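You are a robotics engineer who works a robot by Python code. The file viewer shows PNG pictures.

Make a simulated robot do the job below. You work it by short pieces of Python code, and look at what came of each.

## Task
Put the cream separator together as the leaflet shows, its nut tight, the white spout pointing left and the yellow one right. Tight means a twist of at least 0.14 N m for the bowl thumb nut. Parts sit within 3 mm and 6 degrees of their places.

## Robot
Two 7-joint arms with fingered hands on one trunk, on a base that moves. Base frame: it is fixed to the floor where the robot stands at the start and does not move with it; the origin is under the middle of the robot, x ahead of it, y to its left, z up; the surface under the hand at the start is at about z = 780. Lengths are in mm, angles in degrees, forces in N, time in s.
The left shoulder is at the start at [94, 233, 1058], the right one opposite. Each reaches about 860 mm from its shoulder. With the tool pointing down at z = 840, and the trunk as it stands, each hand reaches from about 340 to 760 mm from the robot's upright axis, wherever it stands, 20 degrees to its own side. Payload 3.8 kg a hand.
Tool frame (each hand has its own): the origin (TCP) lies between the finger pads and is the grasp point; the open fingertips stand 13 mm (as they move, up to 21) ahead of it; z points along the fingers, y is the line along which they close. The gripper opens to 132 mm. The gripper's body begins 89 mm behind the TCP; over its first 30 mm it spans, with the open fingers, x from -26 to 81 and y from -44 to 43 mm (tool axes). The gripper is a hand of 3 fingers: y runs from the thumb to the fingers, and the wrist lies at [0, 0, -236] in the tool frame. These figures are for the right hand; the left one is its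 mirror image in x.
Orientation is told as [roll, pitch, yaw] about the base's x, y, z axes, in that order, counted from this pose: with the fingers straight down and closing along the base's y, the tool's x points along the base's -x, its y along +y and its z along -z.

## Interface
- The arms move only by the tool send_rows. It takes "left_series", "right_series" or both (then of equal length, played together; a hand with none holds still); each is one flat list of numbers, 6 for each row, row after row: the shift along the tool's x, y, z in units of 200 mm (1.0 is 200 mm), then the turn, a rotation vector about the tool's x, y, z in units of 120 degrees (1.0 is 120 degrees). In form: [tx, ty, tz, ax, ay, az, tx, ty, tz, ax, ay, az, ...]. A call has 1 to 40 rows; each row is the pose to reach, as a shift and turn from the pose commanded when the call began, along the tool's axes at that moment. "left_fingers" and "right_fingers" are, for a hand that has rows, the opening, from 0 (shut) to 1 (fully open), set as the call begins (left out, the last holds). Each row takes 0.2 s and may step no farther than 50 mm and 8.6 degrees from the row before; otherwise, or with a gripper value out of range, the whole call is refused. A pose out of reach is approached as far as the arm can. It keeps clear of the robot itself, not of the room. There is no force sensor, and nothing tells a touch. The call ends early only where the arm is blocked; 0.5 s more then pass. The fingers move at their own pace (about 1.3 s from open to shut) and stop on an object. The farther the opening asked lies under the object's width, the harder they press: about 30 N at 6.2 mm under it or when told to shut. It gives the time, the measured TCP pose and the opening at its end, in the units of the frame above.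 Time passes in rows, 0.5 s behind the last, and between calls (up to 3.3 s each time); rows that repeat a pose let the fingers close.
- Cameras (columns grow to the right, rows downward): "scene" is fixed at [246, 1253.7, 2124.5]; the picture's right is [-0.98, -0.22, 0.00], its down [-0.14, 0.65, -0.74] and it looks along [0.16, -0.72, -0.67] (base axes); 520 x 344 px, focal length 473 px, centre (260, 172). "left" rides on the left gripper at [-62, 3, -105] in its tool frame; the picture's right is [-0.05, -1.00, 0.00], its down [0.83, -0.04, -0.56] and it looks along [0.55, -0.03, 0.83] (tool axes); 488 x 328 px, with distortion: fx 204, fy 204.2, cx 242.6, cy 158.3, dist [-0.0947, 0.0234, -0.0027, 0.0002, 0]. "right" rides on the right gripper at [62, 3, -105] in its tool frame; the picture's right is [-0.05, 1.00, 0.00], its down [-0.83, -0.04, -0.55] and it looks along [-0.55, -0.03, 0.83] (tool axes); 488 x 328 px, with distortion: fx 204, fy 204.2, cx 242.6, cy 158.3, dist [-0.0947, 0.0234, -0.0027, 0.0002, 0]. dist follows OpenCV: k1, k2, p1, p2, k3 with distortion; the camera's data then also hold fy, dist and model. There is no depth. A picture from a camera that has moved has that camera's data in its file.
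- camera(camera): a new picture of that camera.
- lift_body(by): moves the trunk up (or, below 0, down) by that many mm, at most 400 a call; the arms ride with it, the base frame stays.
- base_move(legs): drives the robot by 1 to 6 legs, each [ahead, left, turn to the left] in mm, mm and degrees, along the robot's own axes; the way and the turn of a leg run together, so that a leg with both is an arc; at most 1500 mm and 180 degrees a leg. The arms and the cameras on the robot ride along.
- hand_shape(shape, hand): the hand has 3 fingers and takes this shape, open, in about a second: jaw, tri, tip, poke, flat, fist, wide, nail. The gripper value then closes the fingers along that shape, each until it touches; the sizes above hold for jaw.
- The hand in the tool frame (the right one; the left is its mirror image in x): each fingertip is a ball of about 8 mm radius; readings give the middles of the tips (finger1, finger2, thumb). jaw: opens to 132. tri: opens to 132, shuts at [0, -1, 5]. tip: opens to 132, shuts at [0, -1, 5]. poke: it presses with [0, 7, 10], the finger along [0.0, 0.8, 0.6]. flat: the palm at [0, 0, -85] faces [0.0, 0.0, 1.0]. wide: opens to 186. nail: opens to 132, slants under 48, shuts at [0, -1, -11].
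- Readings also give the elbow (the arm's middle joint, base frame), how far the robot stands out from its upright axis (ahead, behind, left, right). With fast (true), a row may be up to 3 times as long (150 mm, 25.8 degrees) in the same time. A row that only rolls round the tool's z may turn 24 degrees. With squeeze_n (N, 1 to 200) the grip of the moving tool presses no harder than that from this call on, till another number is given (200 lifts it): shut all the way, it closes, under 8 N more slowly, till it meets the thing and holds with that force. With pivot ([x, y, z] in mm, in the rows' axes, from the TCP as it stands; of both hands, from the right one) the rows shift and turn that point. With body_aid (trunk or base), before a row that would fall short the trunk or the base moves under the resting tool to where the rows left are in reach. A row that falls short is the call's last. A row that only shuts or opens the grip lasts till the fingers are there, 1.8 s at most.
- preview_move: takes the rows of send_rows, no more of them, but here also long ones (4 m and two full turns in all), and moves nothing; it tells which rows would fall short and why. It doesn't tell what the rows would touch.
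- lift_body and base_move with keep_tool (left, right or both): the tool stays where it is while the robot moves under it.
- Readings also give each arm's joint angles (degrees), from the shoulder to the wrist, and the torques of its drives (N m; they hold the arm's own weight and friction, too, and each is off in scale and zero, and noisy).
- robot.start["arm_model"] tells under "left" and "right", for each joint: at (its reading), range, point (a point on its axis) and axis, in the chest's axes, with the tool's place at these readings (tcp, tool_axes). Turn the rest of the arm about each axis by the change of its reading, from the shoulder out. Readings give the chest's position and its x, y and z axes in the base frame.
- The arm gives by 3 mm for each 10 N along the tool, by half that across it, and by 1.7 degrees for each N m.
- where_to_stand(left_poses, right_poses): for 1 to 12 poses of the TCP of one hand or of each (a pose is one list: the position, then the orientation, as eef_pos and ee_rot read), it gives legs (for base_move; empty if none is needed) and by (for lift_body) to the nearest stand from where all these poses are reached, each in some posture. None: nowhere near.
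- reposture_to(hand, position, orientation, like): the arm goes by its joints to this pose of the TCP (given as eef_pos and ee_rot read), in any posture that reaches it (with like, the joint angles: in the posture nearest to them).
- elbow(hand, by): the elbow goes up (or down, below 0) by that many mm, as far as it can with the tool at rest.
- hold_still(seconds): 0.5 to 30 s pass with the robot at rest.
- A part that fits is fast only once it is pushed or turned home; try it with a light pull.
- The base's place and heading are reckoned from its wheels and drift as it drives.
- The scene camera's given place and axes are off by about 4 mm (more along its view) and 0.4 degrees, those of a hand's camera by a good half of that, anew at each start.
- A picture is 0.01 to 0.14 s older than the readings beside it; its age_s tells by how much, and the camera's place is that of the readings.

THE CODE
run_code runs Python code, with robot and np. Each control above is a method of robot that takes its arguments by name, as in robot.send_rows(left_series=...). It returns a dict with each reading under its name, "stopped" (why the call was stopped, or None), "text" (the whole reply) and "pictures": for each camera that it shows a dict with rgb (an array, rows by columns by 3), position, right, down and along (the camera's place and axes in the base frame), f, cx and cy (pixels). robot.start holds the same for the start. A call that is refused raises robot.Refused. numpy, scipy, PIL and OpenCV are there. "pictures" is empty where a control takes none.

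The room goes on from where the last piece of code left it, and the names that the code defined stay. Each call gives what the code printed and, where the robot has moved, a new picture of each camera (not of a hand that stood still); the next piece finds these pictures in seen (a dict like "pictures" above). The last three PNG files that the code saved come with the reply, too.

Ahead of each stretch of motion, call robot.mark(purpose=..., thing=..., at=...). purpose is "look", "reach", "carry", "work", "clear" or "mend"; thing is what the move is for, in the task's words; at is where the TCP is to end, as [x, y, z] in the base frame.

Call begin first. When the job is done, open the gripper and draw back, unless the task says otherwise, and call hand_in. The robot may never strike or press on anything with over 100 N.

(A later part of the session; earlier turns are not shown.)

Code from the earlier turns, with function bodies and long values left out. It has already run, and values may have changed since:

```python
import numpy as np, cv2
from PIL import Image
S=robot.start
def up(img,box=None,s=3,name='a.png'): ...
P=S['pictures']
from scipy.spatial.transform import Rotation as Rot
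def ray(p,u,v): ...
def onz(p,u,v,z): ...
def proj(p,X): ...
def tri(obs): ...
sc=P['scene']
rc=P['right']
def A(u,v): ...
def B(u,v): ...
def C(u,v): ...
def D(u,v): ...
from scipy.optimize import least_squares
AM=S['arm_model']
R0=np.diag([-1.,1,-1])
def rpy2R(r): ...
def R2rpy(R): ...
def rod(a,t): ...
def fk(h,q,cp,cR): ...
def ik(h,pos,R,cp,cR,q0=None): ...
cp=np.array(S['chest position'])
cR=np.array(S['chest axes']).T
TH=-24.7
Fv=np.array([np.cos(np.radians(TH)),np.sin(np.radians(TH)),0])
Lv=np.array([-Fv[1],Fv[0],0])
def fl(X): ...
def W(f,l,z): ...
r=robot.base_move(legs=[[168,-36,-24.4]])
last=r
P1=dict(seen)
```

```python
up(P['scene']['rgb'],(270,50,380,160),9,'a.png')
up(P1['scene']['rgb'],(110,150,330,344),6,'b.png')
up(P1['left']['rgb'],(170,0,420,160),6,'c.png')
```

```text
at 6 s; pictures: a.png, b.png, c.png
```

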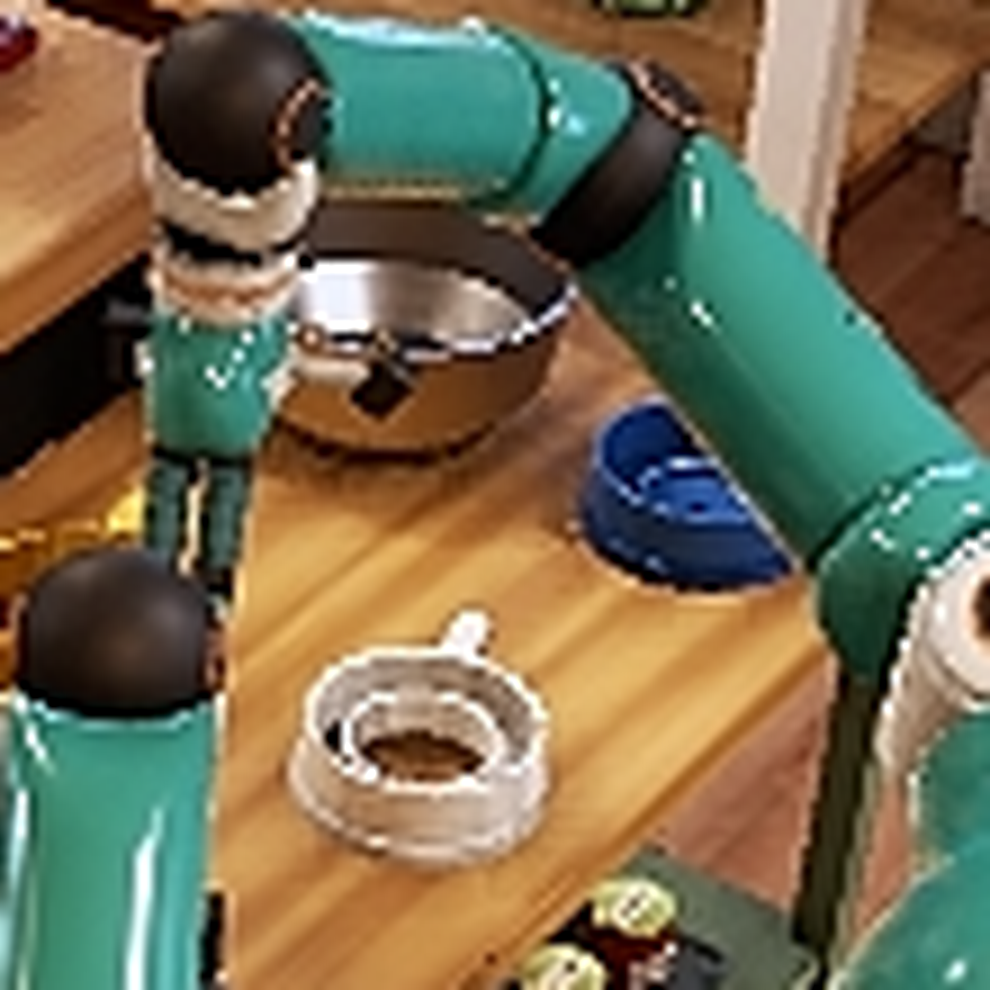

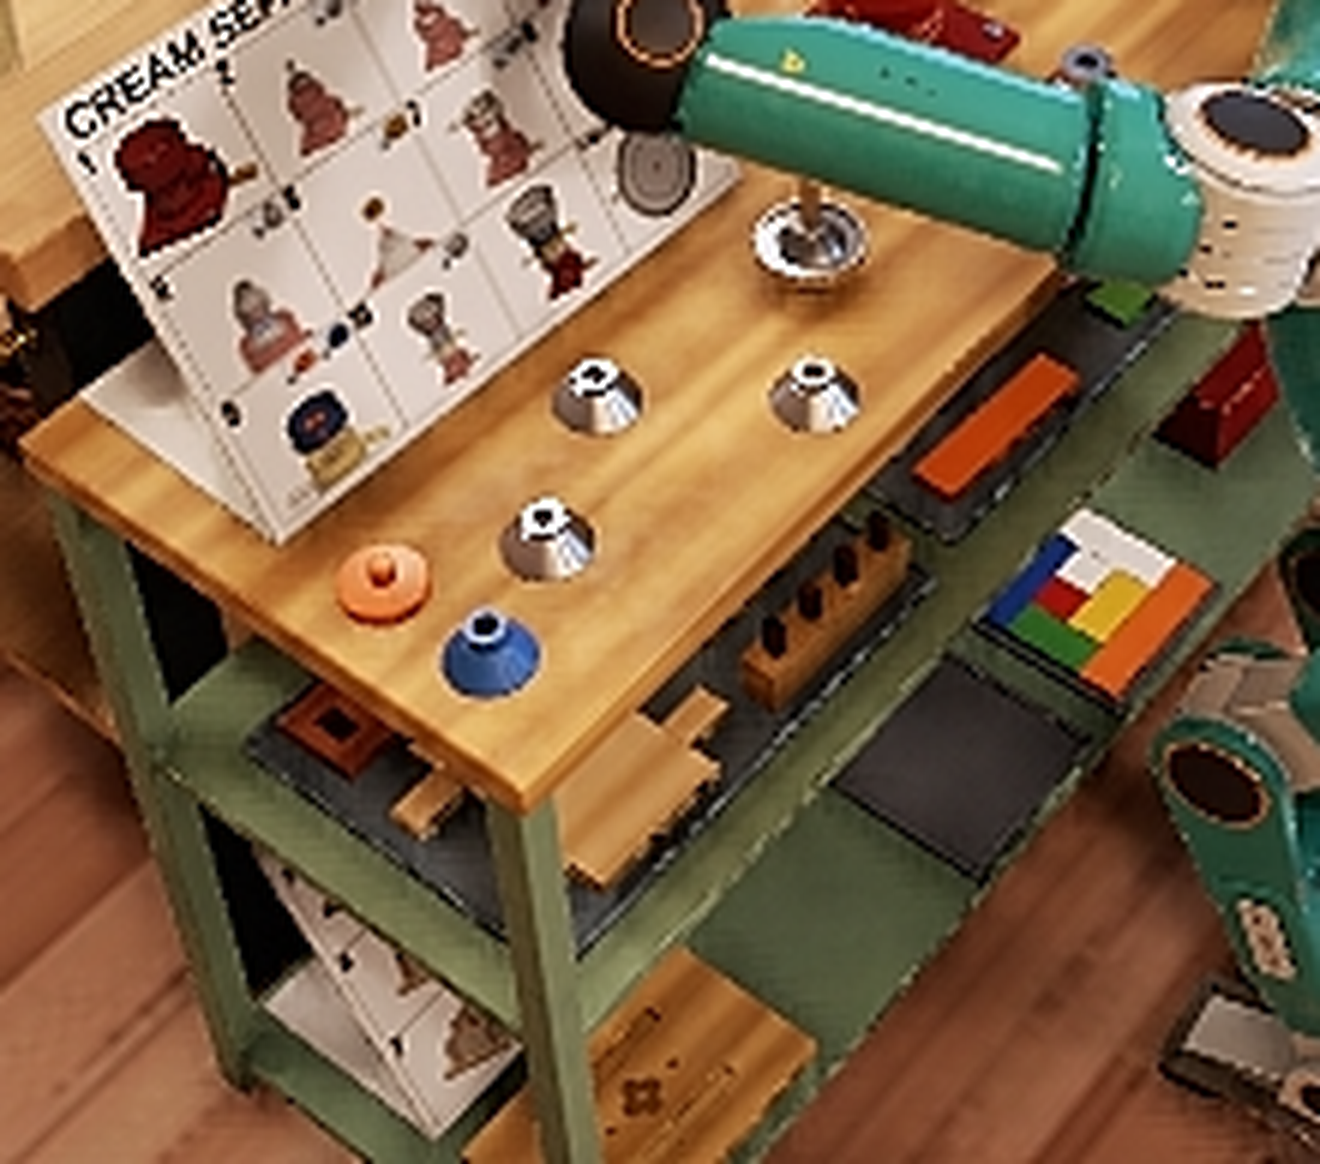

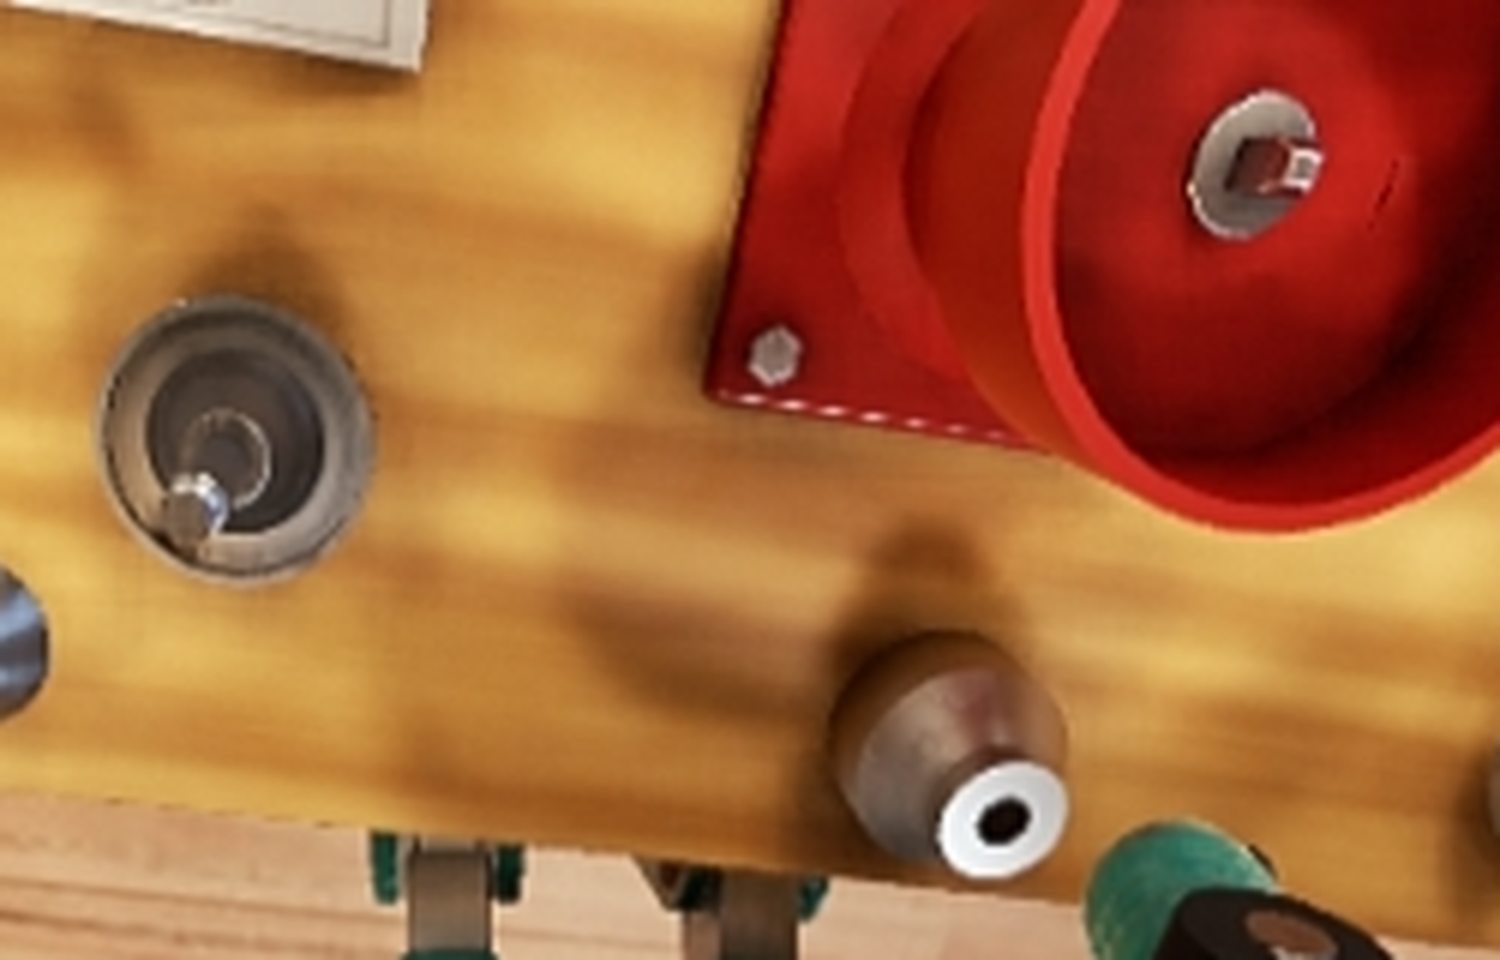

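```python
def ortho(p,z=780,f0=380,f1=950,l0=-760,l1=700,s=1.0):
    ff,ll=np.meshgrid(np.arange(f1,f0,-s),np.arange(l1,l0,-s),indexing='ij')
    X=ff[...,None]*Fv+ll[...,None]*Lv;X[...,2]=z
    uv=proj(p,X.reshape(-1,3)).reshape(*ff.shape,2).astype(np.float32)
    dep=(X-np.array(p['position']))@np.array(p['along'])
    rr=np.linalg.norm(X-np.array(p['position']),axis=-1)
    uv[dep<0.45*rr]=-10
    return cv2.remap(p['rgb'],uv[...,0],uv[...,1],cv2.INTER_CUBIC)
Image.fromarray(np.vstack([ortho(P['scene']),ortho(P1['scene'])])).save('a.png')
Image.fromarray(np.vstack([ortho(P['right']),ortho(P1['right'])])).save('b.png')
Image.fromarray(np.vstack([ortho(P['left']),ortho(P1['left'])])).save('c.png')
```

```text
at 6 s; pictures: a.png, b.png, c.png
```

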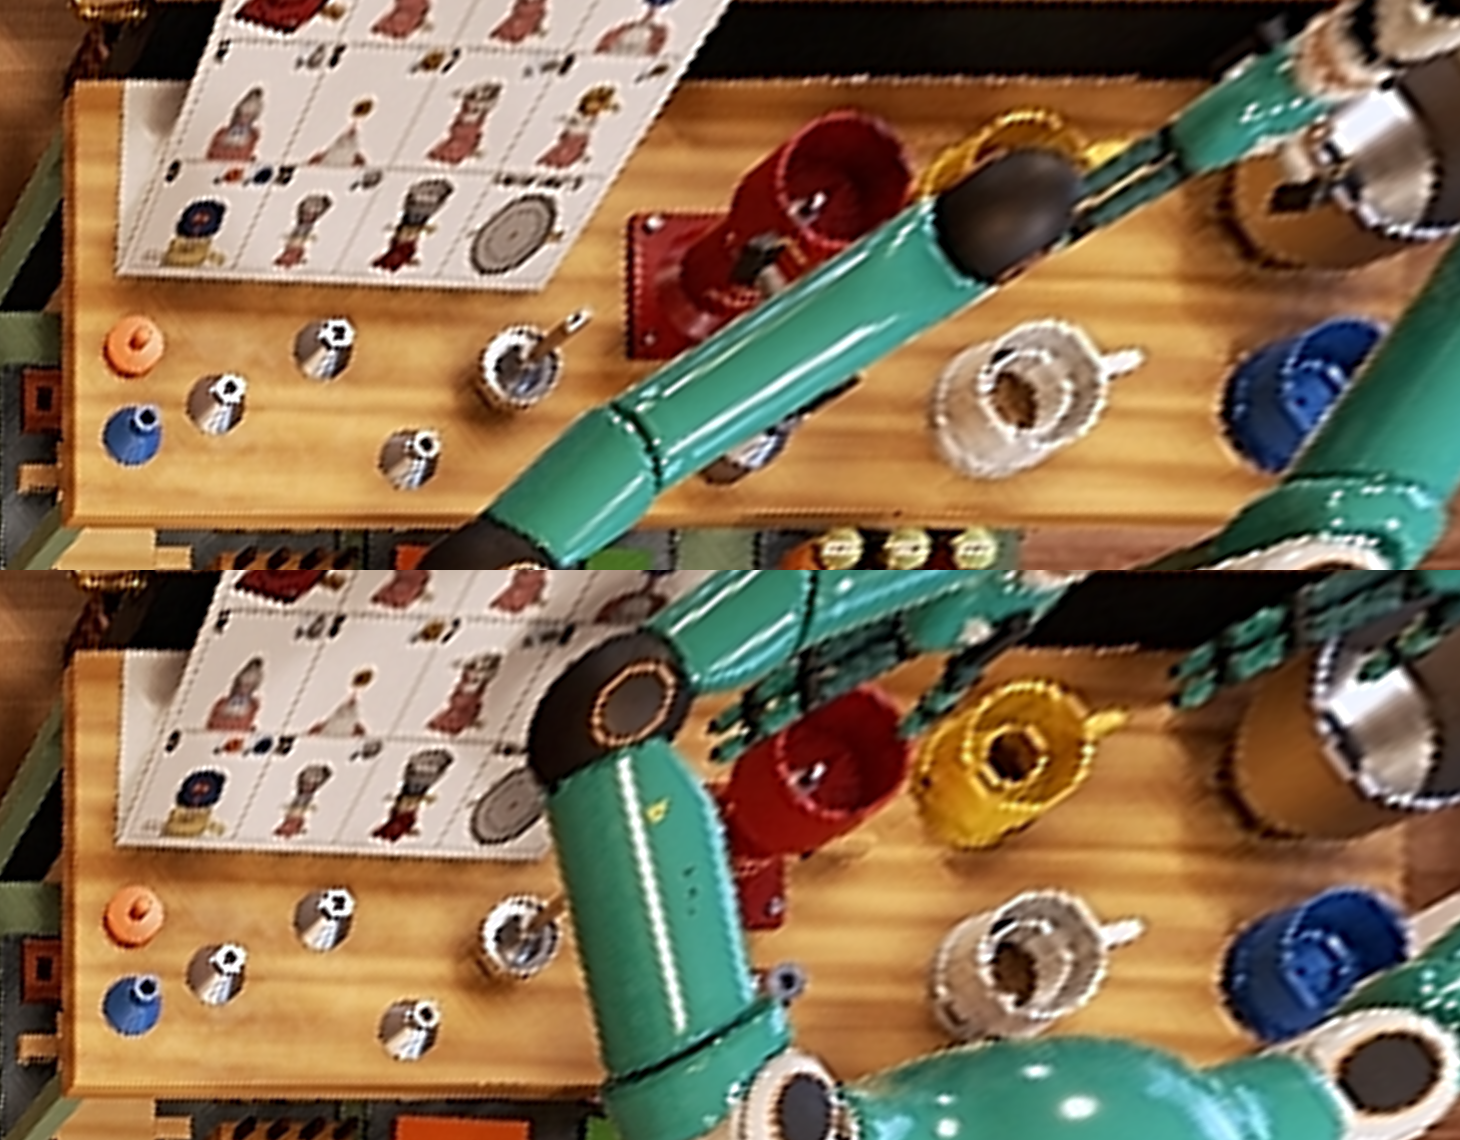

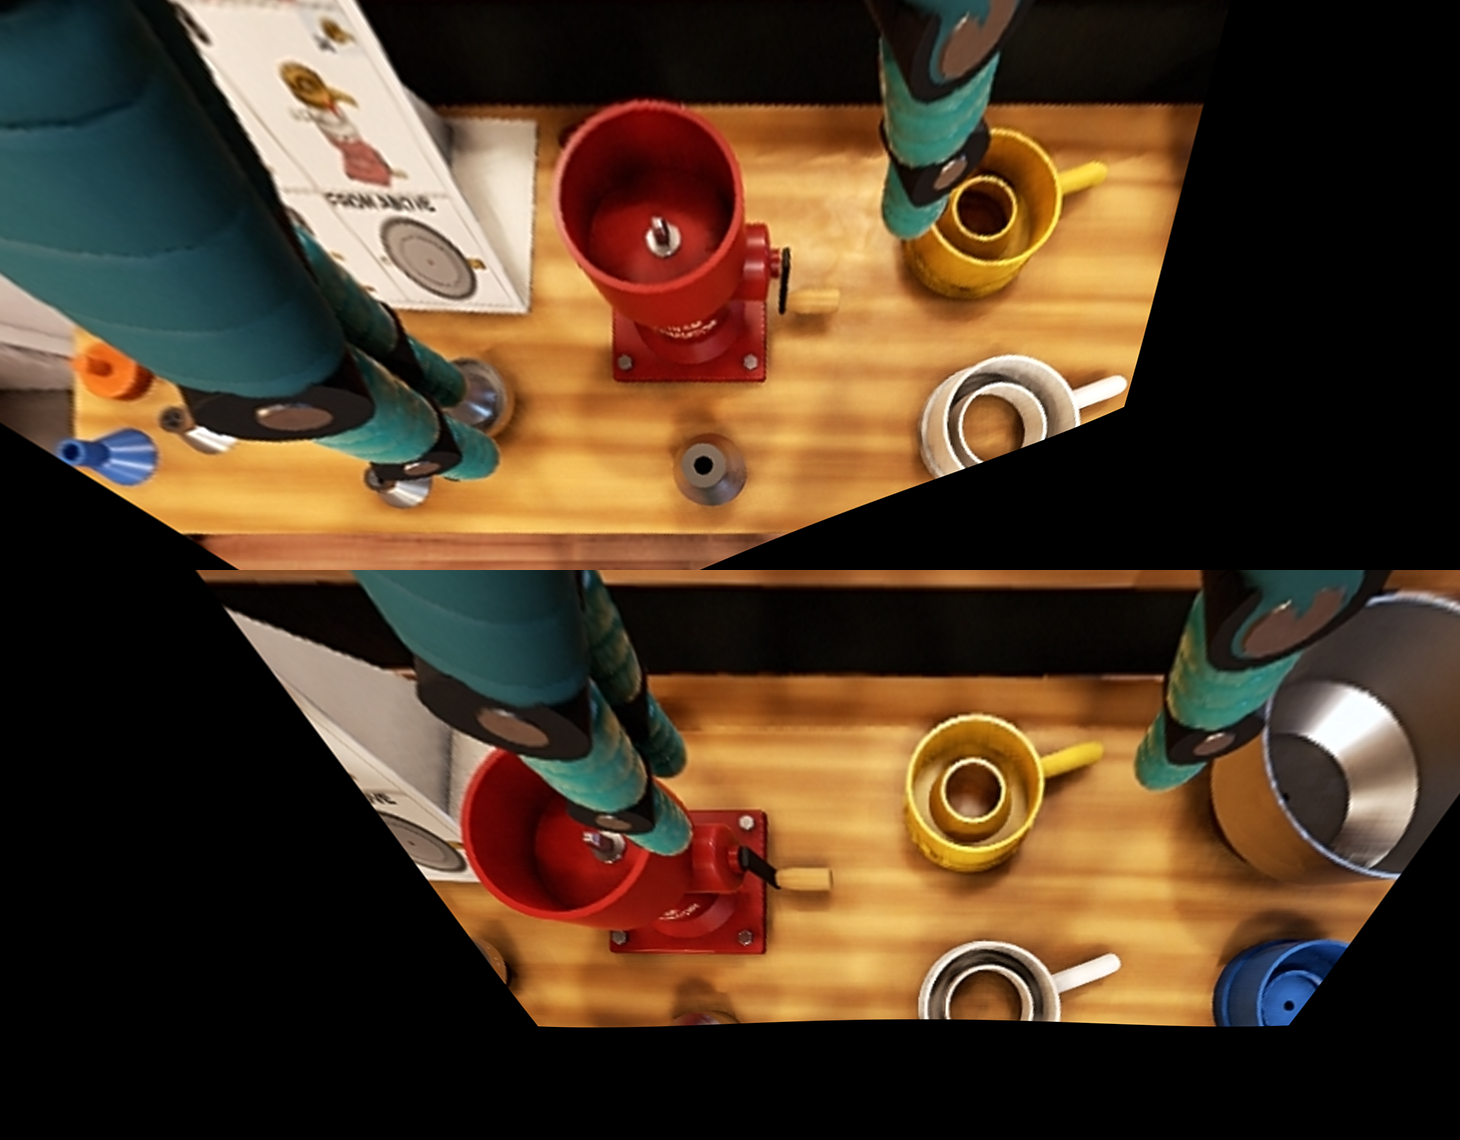

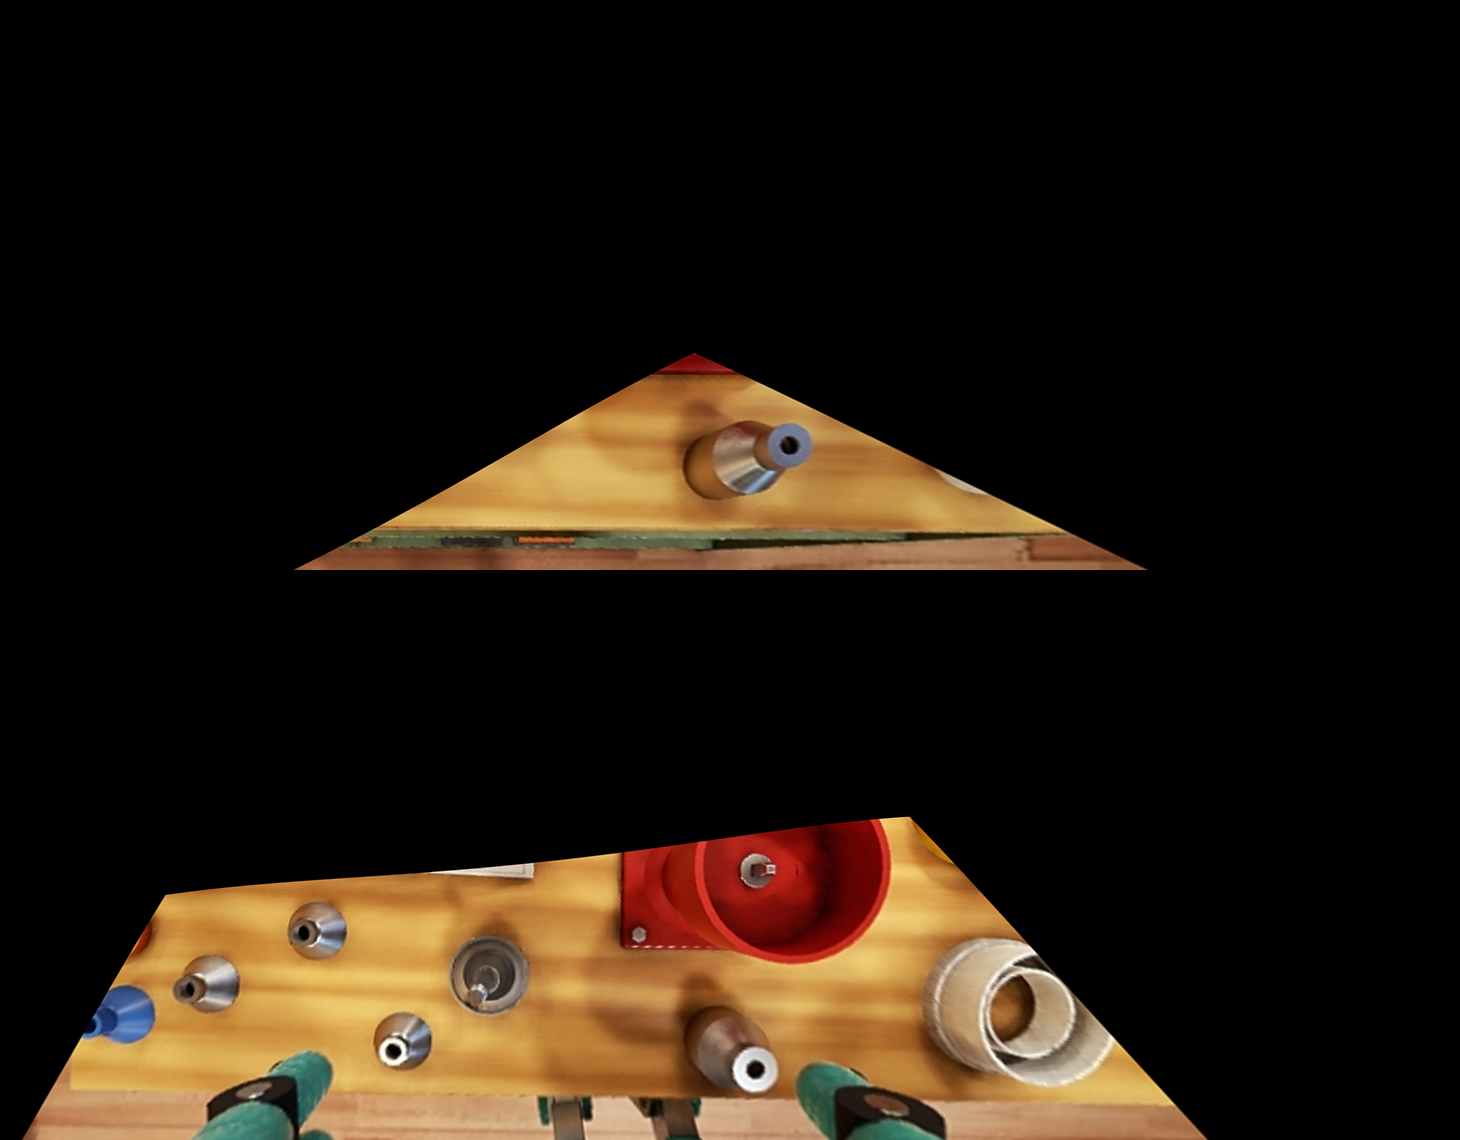

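```python
im=P['right']['rgb'].astype(float)/255
up((im**0.6*255).astype(np.uint8),(230,185,300,235),14,'a.png')
print(fl(onz(rc,*C(775,632),790)))
print(proj(P1['right'],W(812,122,790)),proj(P1['scene'],W(812,122,790)))
```

```text
[804.6 125.5 790. ]
[[386.5 169.8]] [[211.8 158.3]]
at 6 s; pictures: a.png
```

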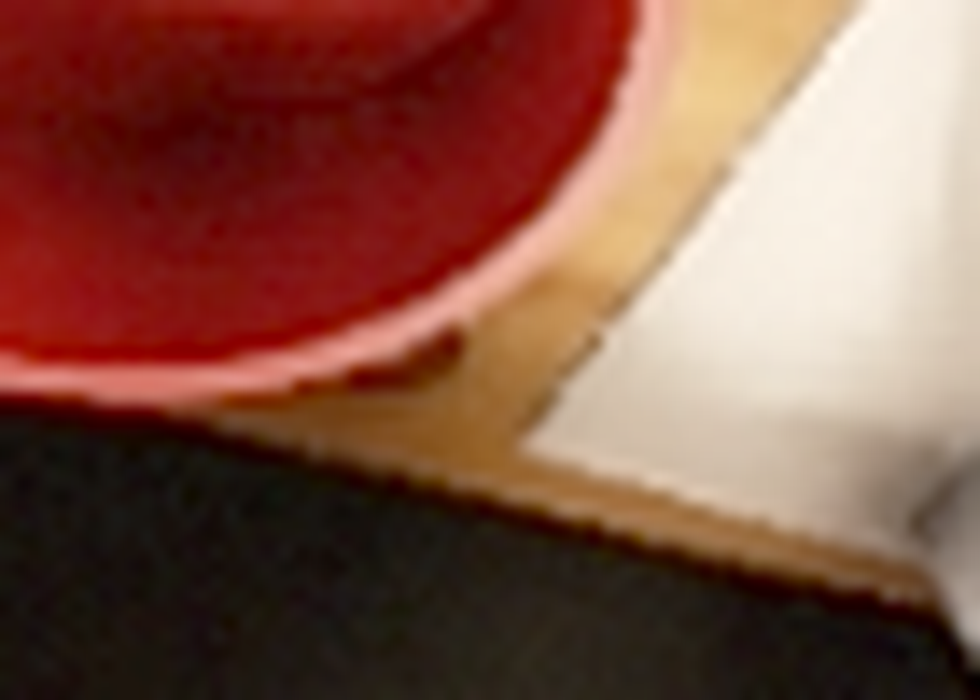

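```python
def onl(p,u,v,l):
    o,d=ray(p,u,v); return o+d*(l-o@Lv)/(d@Lv)
BL=onz(sc,*A(338,843),780);BR=onz(sc,*A(803,478),780)
TL=onl(sc,*A(98,415),fl(BL)[1]);TR=onl(sc,*A(622,88),fl(BR)[1])
print(fl(BL),fl(BR),fl(TL),fl(TR))
def pose_of(r,h): return np.array(r[h+'_eef_pos'],float),rpy2R(r[h+'_ee_rot'])
def camtool(r,h,p):
    t,R=pose_of(r,h)
    return R.T@(np.array(p['position'])-t),R.T@np.c_[p['right'],p['down'],p['along']]
np.set_printoptions(precision=3,suppress=True)
CT={h:camtool(last,h,P1[h]) for h in ('left','right')}
print(CT, {h:camtool(S,h,P[h]) for h in ('left','right')})
np.set_printoptions(precision=1,suppress=True)
def vcam(h,t,R):
    p=dict(P1[h]);p['position']=t+R@CT[h][0];M=R@CT[h][1];p['right'],p['down'],p['along']=M.T;return p
def Rb(yaw,tilt=0,tdir=0):
    # bench-relative yaw; tilt: fingers lean toward bench direction tdir
    d=np.array([np.cos(np.radians(TH+tdir)),np.sin(np.radians(TH+tdir)),0])
    ax=np.cross([0,0,-1.],d)
    return rod(ax,np.radians(tilt))@rpy2R([0,0,TH+yaw])
def sim(t,R):
    p=vcam('left',t,R);im=cv2.resize(P['left']['rgb'],None,fx=1,fy=1).copy()
    for a in np.linspace(0,1,5):
        pts=proj(p,[(BL+(BR-BL)*a)*(1-b)+(TL+(TR-TL)*a)*b for b in np.linspace(0,.9,20)]);cv2.polylines(im,[pts.astype(np.int32)],False,(0,0,255),1)
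    for b in (0.03,.32,.6,.88):
        pts=proj(p,[(BL+(BR-BL)*a)*(1-b)+(TL+(TR-TL)*a)*b for a in np.linspace(0,1,20)]);cv2.polylines(im,[pts.astype(np.int32)],False,(0,0,255),1)
    for X in (W(550,208,860),):
        u=proj(p,X)[0];cv2.circle(im,tuple(u.astype(int)),5,(255,0,0),2)
    return im
cands=[(W(560,260,980),Rb(-140)),(W(600,330,960),Rb(-150,15,20)),(W(620,380,960),Rb(-155,20,20)),(W(620,400,940),Rb(-160,30,10))]
ims=[sim(*c) for c in cands]
Image.fromarray(np.vstack([np.hstack(ims[:2]),np.hstack(ims[2:])])).save('a.png')
cp=np.array(last['chest position']);cR=np.array(last['chest axes']).T
for t,R in cands:
    q0=list(last['left_joint angles']);q0[6]=-150
    print(ik('left',t,R,cp,cR,q0))
```

```text
[677.4 583.1 780. ] [659.6 160.  780. ] [ 813.5  583.1 1056.4] [ 799.7  160.  1049.5]
{'left': (array([ -61.787,    3.675, -104.094]), array([[-0.053,  0.831,  0.553],
       [-0.999, -0.042, -0.032],
       [-0.004, -0.554,  0.832]])), 'right': (array([  62.702,    2.354, -105.296]), array([[-0.053, -0.83 , -0.556],
       [ 0.999, -0.044, -0.029],
       [-0.   , -0.556,  0.831]]))} {'left': (array([ -62.507,    4.091, -105.   ]), array([[-0.052,  0.831,  0.554],
       [-0.999, -0.043, -0.029],
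       [-0.   , -0.555,  0.832]])), 'right': (array([  63.218,    2.3  , -104.61 ]), array([[-0.051, -0.832, -0.553],
       [ 0.999, -0.043, -0.028],
       [-0.001, -0.554,  0.833]]))}
(array([ 109.6,   80.9,  -48.3,  117.9,  -69.4,  107.9, -165.1]), np.float64(0.00010561880730630025))
(array([  89.5,   79.2,  -26.9,  127.1,  -89.7,  114.5, -172. ]), np.float64(42.75202663181002))
(array([ 170. ,   91.4, -134.2,  132.4,  -97.7,   74.1, -172. ]), np.float64(78.02993853242998))
(array([ 170. ,   97.4, -142. ,  137.1, -116. ,   67.7, -172. ]), np.float64(74.56505385952919))
at 6 s; pictures: a.png
```

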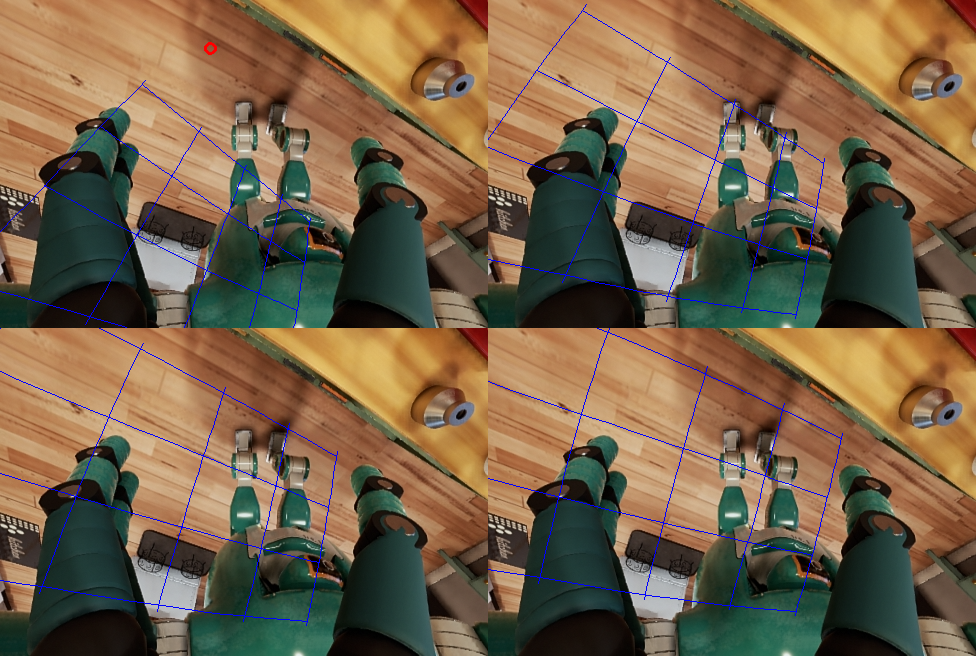

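```python
cands=[(W(570,300,930),Rb(195,10,20)),(W(590,350,930),Rb(190,15,10)),(W(600,400,930),Rb(180,20,0)),(W(600,420,910),Rb(180,15,0))]
ims=[sim(*c) for c in cands]
Image.fromarray(np.vstack([np.hstack(ims[:2]),np.hstack(ims[2:])])).save('a.png')
for t,R in cands:
    q0=list(last['left_joint angles']);q0[6]=150
    print(ik('left',t,R,cp,cR,q0))
```

```text
(array([105.1,  91.5, -54.4, 127.8, -81.2,  95.2, 165.4]), np.float64(0.00016879959550517902))
(array([ 94.5, 100. , -47.4, 125.7, -84.4,  87.8, 150. ]), np.float64(0.0016263521575114813))
(array([ 94. , 111.5, -54.5, 123.4, -82.5,  73.2, 128.3]), np.float64(0.03416807608374864))
(array([103.2, 109.9, -67.5, 118.7, -81.5,  75.1, 123.4]), np.float64(0.0025893957034380725))
at 6 s; pictures: a.png
```

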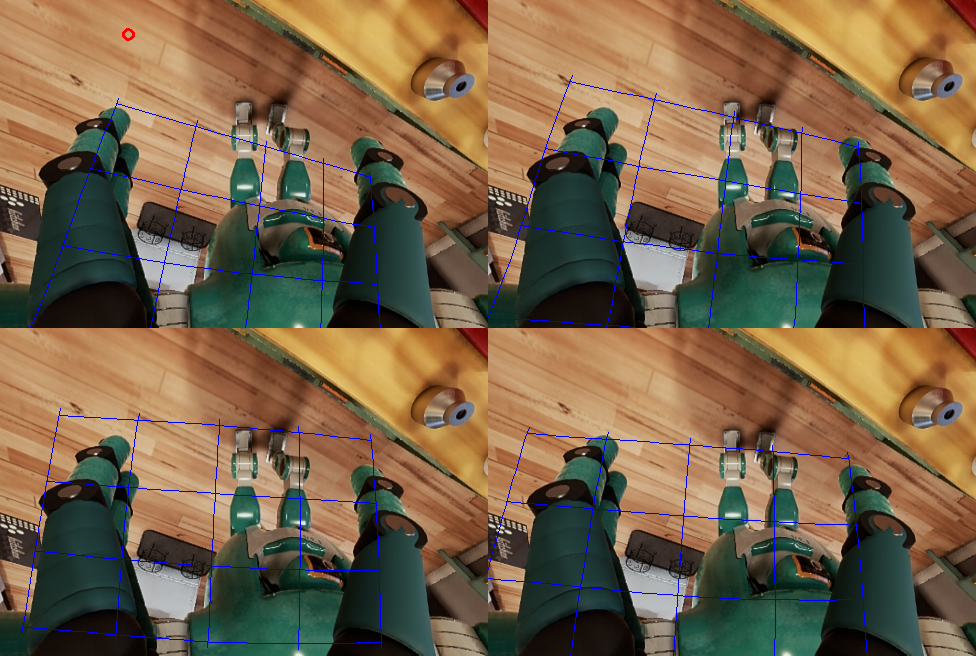

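```python
from scipy.spatial.transform import Slerp
CMD={h:pose_of(last,h) for h in ('left','right')}
LOG=[]
def path(start,wps,step=42,astep=8.0,ease=True,blend=True):
    # wps: list of (pos,R[,step]); returns sampled poses
    ps=[start[0]]+[np.array(w[0],float) for w in wps];Rs=[start[1]]+[w[1] for w in wps]
    st=[(w[2] if len(w)>2 else step) for w in wps]
    cost=[max(np.linalg.norm(ps[i+1]-ps[i])/st[i],np.degrees(Rot.from_matrix(Rs[i].T@Rs[i+1]).magnitude())/astep,1e-3) for i in range(len(wps))]
    T=np.r_[0,np.cumsum(cost)];sl=Slerp(T,Rot.from_matrix(Rs))
    tot=T[-1]
    if ease and tot>3:
        n=int(np.ceil(tot+0.9));w=np.ones(n);w[0]=.6;w[-1]=.5
    else:
        n=int(np.ceil(tot-1e-6));w=np.ones(max(n,1))
    ts=np.minimum(np.cumsum(w)/w.sum()*tot,tot)
    pa=np.array(ps)
    def pos(t): return np.array([np.interp(t,T,pa[:,k]) for k in range(3)])
    out=[]
    for t in ts:
        b=min(0.8,t,tot-t) if blend else 0
        out.append((np.mean([pos(t+x) for x in np.linspace(-b,b,7)],0),sl(t).as_matrix()))
    return out
def rows(h,poses):
    p0,Q=CMD[h];o=[];prev=np.zeros(3)
    for p,R in poses:
        rv=Rot.from_matrix(Q.T@R).as_rotvec();n=np.linalg.norm(rv)
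        if n>1e-6:
            alt=rv-rv/n*2*np.pi
            if np.linalg.norm(alt-prev)<np.linalg.norm(rv-prev): rv=alt
        prev=rv
        o+=list(Q.T@(p-p0)/200)+list(np.degrees(rv)/120)
    return [float(x) for x in o]
def show(r,hs):
    for h in hs:
        p,R=pose_of(r,h);c=CMD[h]
        print(h,'fl',fl(p),'rpy',np.array(r[h+'_ee_rot']),'w',r[h+'_gripper_width'],'err(fl)',fl(p-c[0]),'rot',np.degrees(Rot.from_matrix(R@c[1].T).as_rotvec()))
        print('  q',r[h+'_joint angles'],'tau',r[h+'_joint torques']);print('  tips',r[h+'_fingertips'])
    print('stopped',r['stopped'],'t',r['clock'],'base',r['robot x, y, heading'],'chest',r['chest position'])
def send(left=None,right=None,lf=None,rf=None,quiet=False,**kw):
    global last
    d={k:list(v) for k,v in (('left',left),('right',right)) if v is not None}
    n=max(len(v) for v in d.values())
    for k in d: d[k]+= [d[k][-1]]*(n-len(d[k]))
    for i in range(0,n,40):
        a={k+'_series':rows(k,v[i:i+40]) for k,v in d.items()}
        if lf is not None: a['left_fingers']=float(lf)
        if rf is not None: a['right_fingers']=float(rf)
        r=robot.send_rows(**a,**kw);last=r;LOG.append(r)
        for k,v in d.items(): CMD[k]=v[i:i+40][-1]
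        if r['stopped']:
            print(r['text'].splitlines()[-2:])
            if 'commanded pose is now the measured' in r['text']:
                for k in d: CMD[k]=pose_of(r,k)
            break
    if not quiet: show(r,d.keys())
    return r
def prev(h,poses):
    return robot.preview_move(**{h+'_series':rows(h,poses[:40])})['text']
pl=path(CMD['left'],[(W(560,290,1010),Rb(92,5,0)),(W(608,410,935),Rb(180,21,0))])
print(len(pl),prev('left',pl))
```

```text
24 every row is in reach
left fingertips at the last pose, as now bent (base frame): [[684.0, 55.0, 926.0], [704.0, 46.0, 935.0], [756.0, 186.0, 931.0]]
at 6 s; pictures: scene
```

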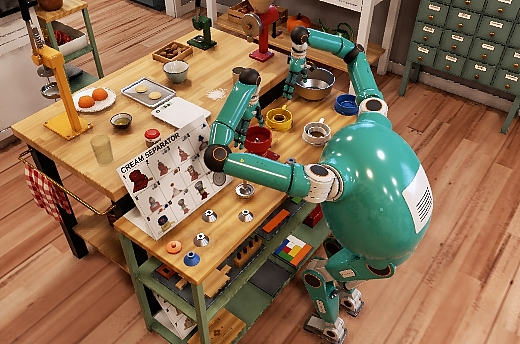

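```python
robot.mark(purpose='look',thing='leaflet',at=[float(x) for x in pl[-1][0]])
r=send(left=pl)
p=robot.camera(camera='left')['pictures']['left'];P2=p;r2=r
up(np.rot90(p['rgb'],2).copy(),None,3.2,'a.png')
```

```text
left fl [607.7 409.  933.1] rpy [  0.3  20.9 155.6] w 131.9 err(fl) [-0.3 -1.  -1.9] rot [-0.2  0.2  0.2]
  q [110.0, 111.7, -71.7, 122.1, -83.7, 72.3, 126.6] tau [5.75, 5.27, 6.51, -2.12, -0.1, -0.24, -0.04]
  tips [[-12.5, 74.1, 5.4], [11.9, 74.2, 5.7], [0.0, -74.6, 3.8]]
stopped None t 11.1 base [132.9, -51.8, -21.4] chest [177.9, -72.1, 1052.3]
at 11 s; pictures: scene, left, a.png
```

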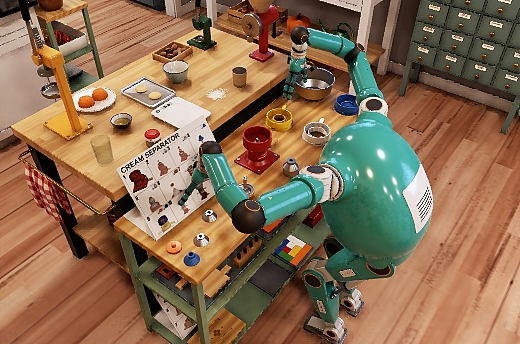

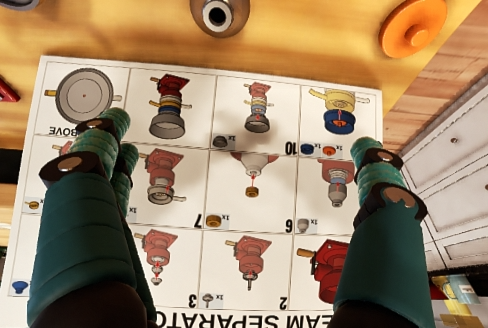

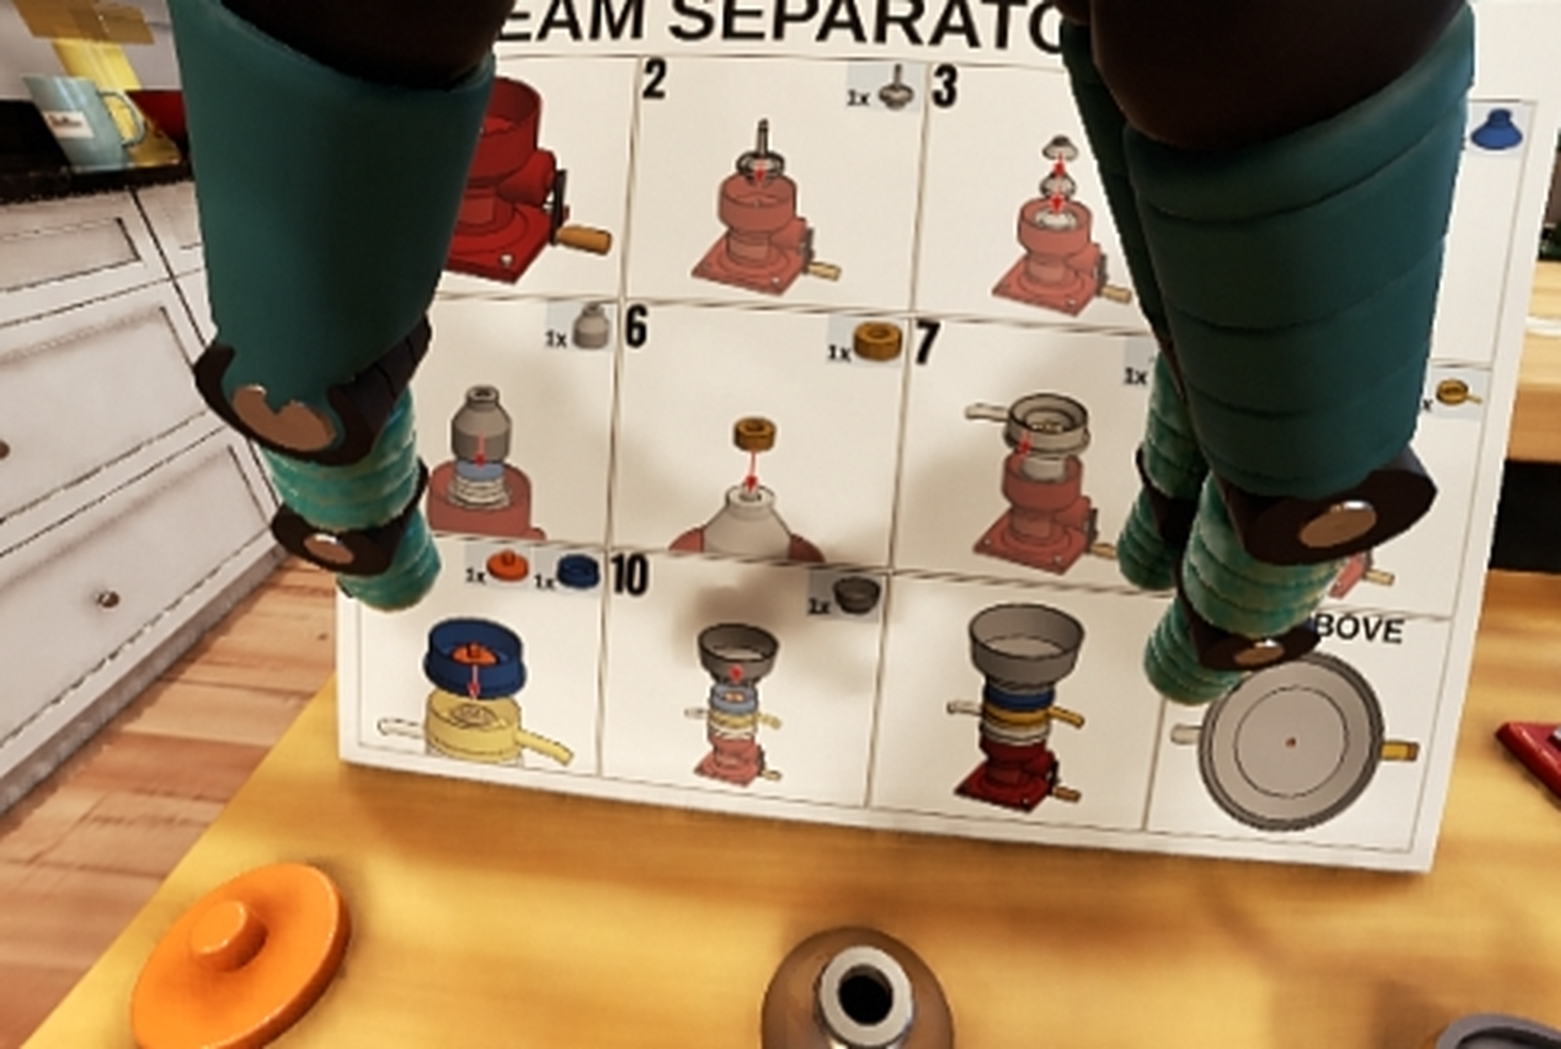

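```python
im=np.rot90(P2['rgb'],2).copy()
up(im,(190,15,370,180),7,'a.png')
up(P1['left']['rgb'],(175,40,245,110),14,'b.png')
up(P1['left']['rgb'],(350,0,410,55),16,'c.png')
```

```text
at 11 s; pictures: a.png, b.png, c.png
```

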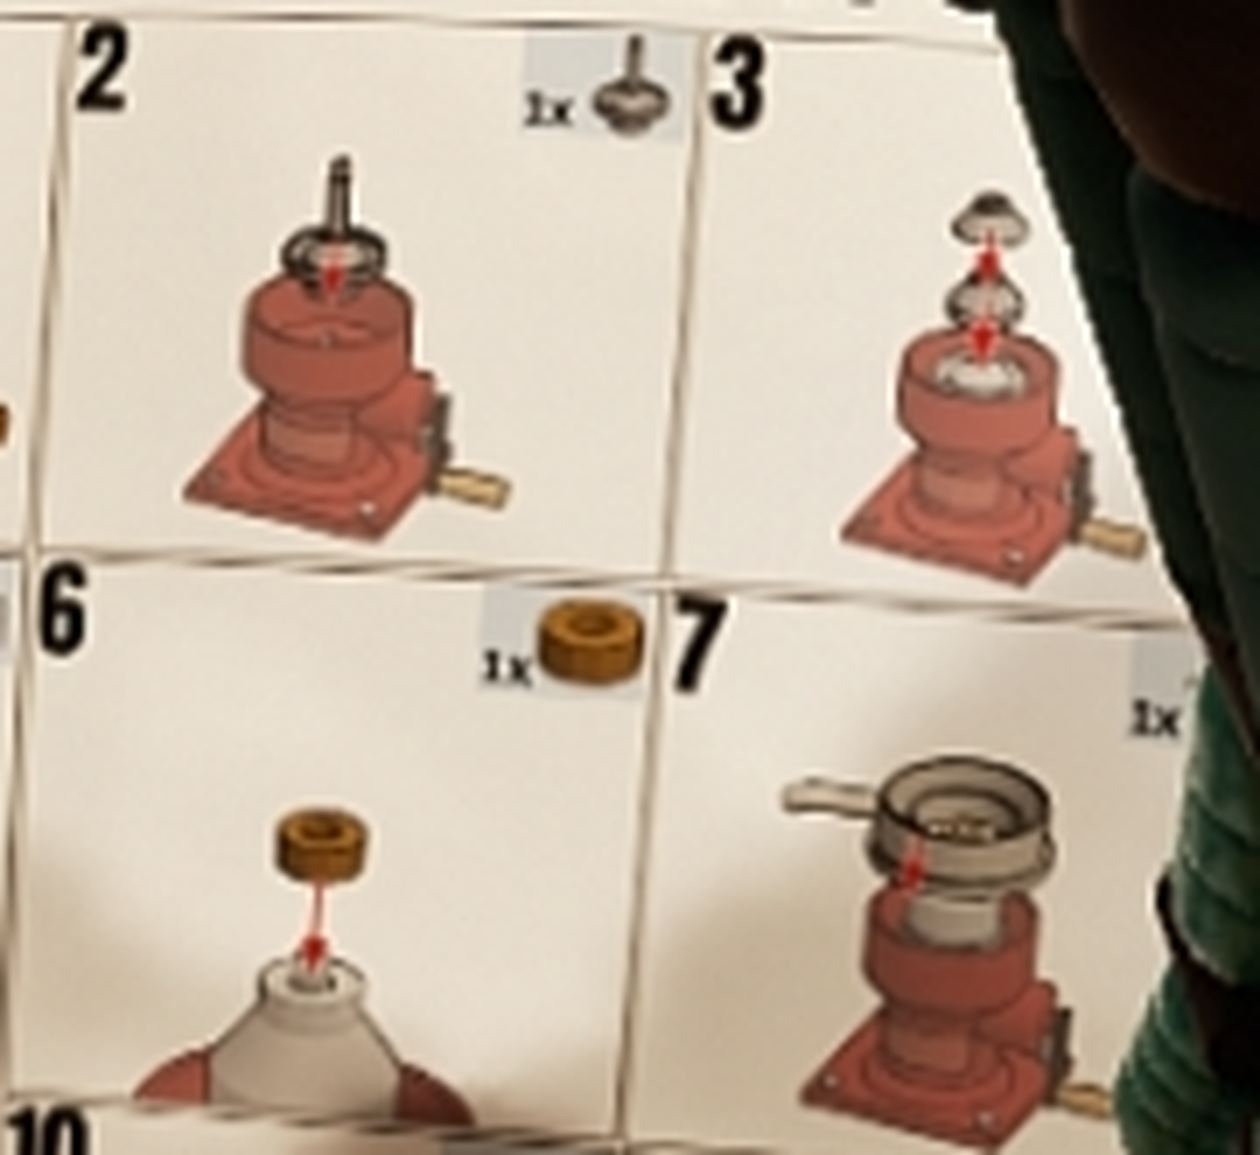

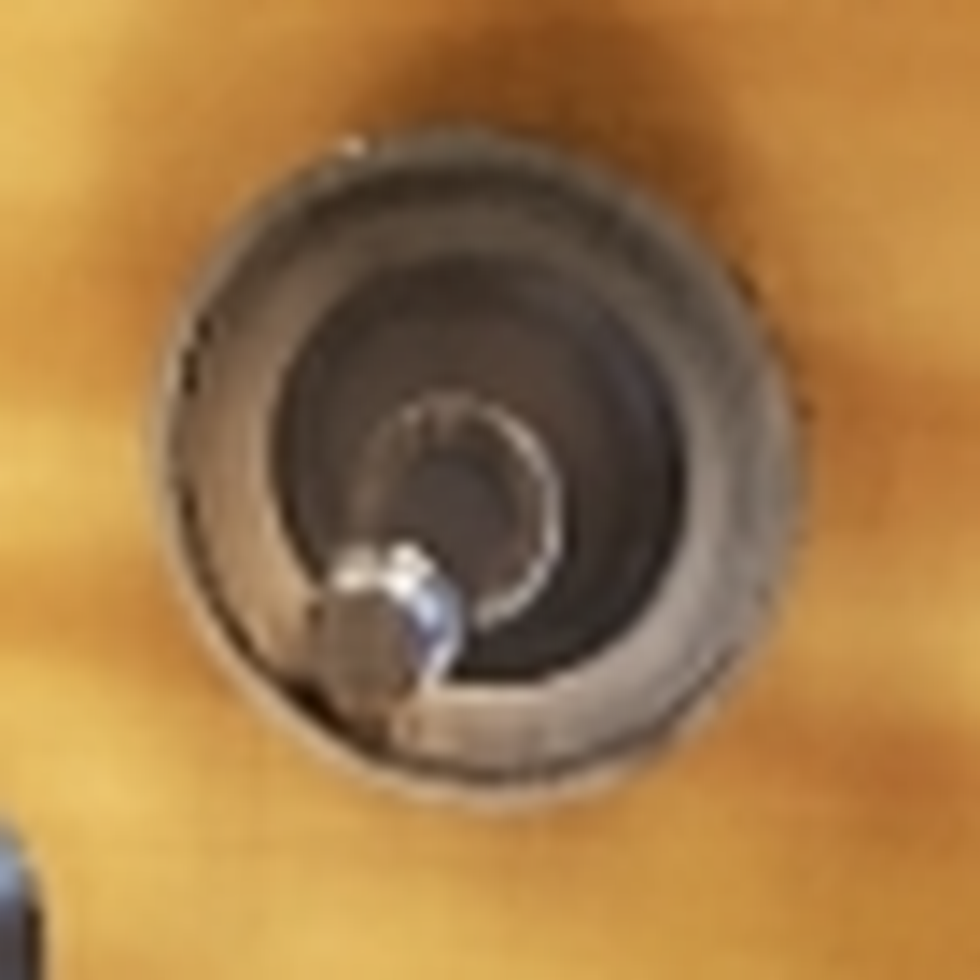

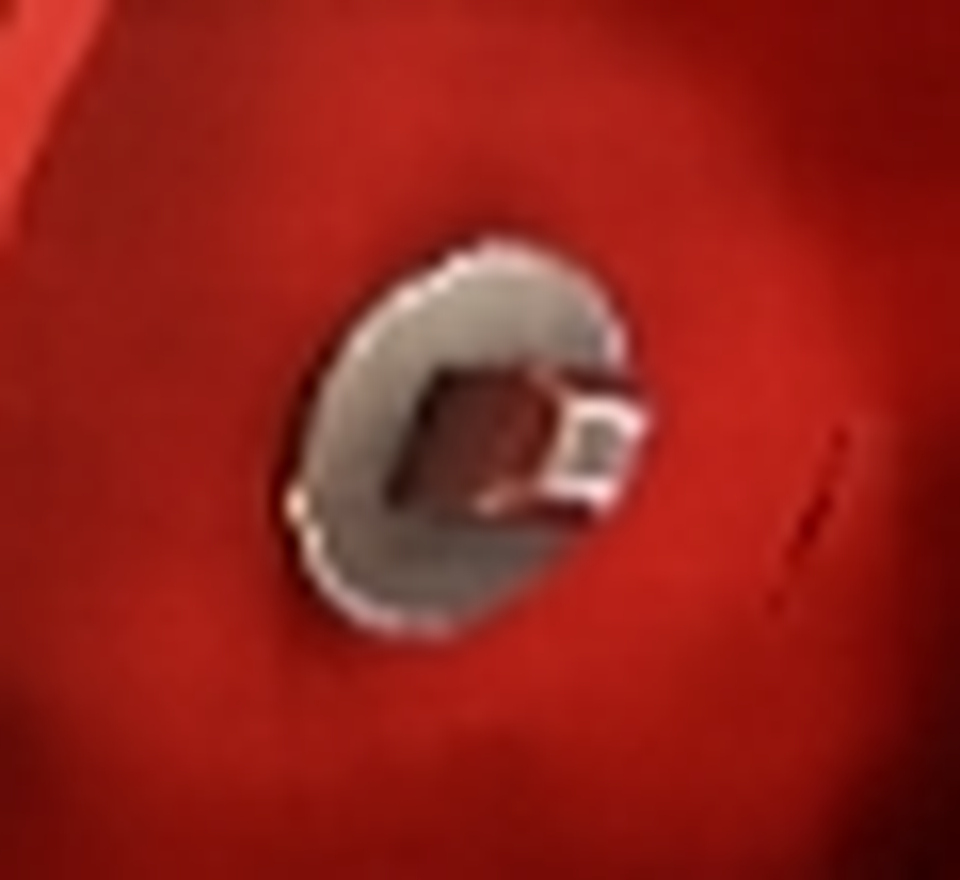

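```python
def Z(box,s): return lambda u,v:(box[0]+u/s-.5,box[1]+v/s-.5)
z1=Z((175,40),14)
X,e=tri([(P1['left'],*z1(365,652)),(sc,*A(868,462))]);print(fl(X),e)
X,e=tri([(P1['left'],*z1(480,470)),(sc,*A(870,537))]);print(fl(X),e)
z2=Z((350,0),16)
X,e=tri([(P1['left'],*z2(592,450)),(P1['right'],1408/3.5-.5,405/3.5-.5)]);print('spindle top',fl(X),e)
pl=path(CMD['left'],[(W(572,268,935),Rb(180,16,0))])
robot.mark(purpose='reach',thing='bowl base',at=[float(x) for x in W(550,208,870)])
r=send(left=pl)
P3=robot.camera(camera='left')['pictures']['left'];r3=r
up(np.rot90(P3['rgb'],2).copy(),None,3.2,'a.png')
```

```text
[554.9 208.8 889.9] [3.7, 3.7]
[557.  207.7 820.5] [3.0, 3.0]
spindle top [638.7   5.  899.1] [3.4, 3.4]
left fl [572.7 267.8 934.7] rpy [  0.2  16.2 155.3] w 131.9 err(fl) [ 0.7 -0.2 -0.3] rot [-0.3 -0.1 -0.1]
  q [120.1, 93.7, -70.7, 133.7, -83.3, 84.1, 156.0] tau [8.69, 3.35, 6.06, -1.96, 0.0, -0.16, -0.04]
  tips [[-12.5, 74.1, 5.4], [11.9, 74.2, 5.7], [0.0, -74.6, 3.8]]
stopped None t 12.6 base [132.9, -51.7, -21.4] chest [178.0, -71.9, 1050.5]
at 13 s; pictures: scene, left, a.png
```

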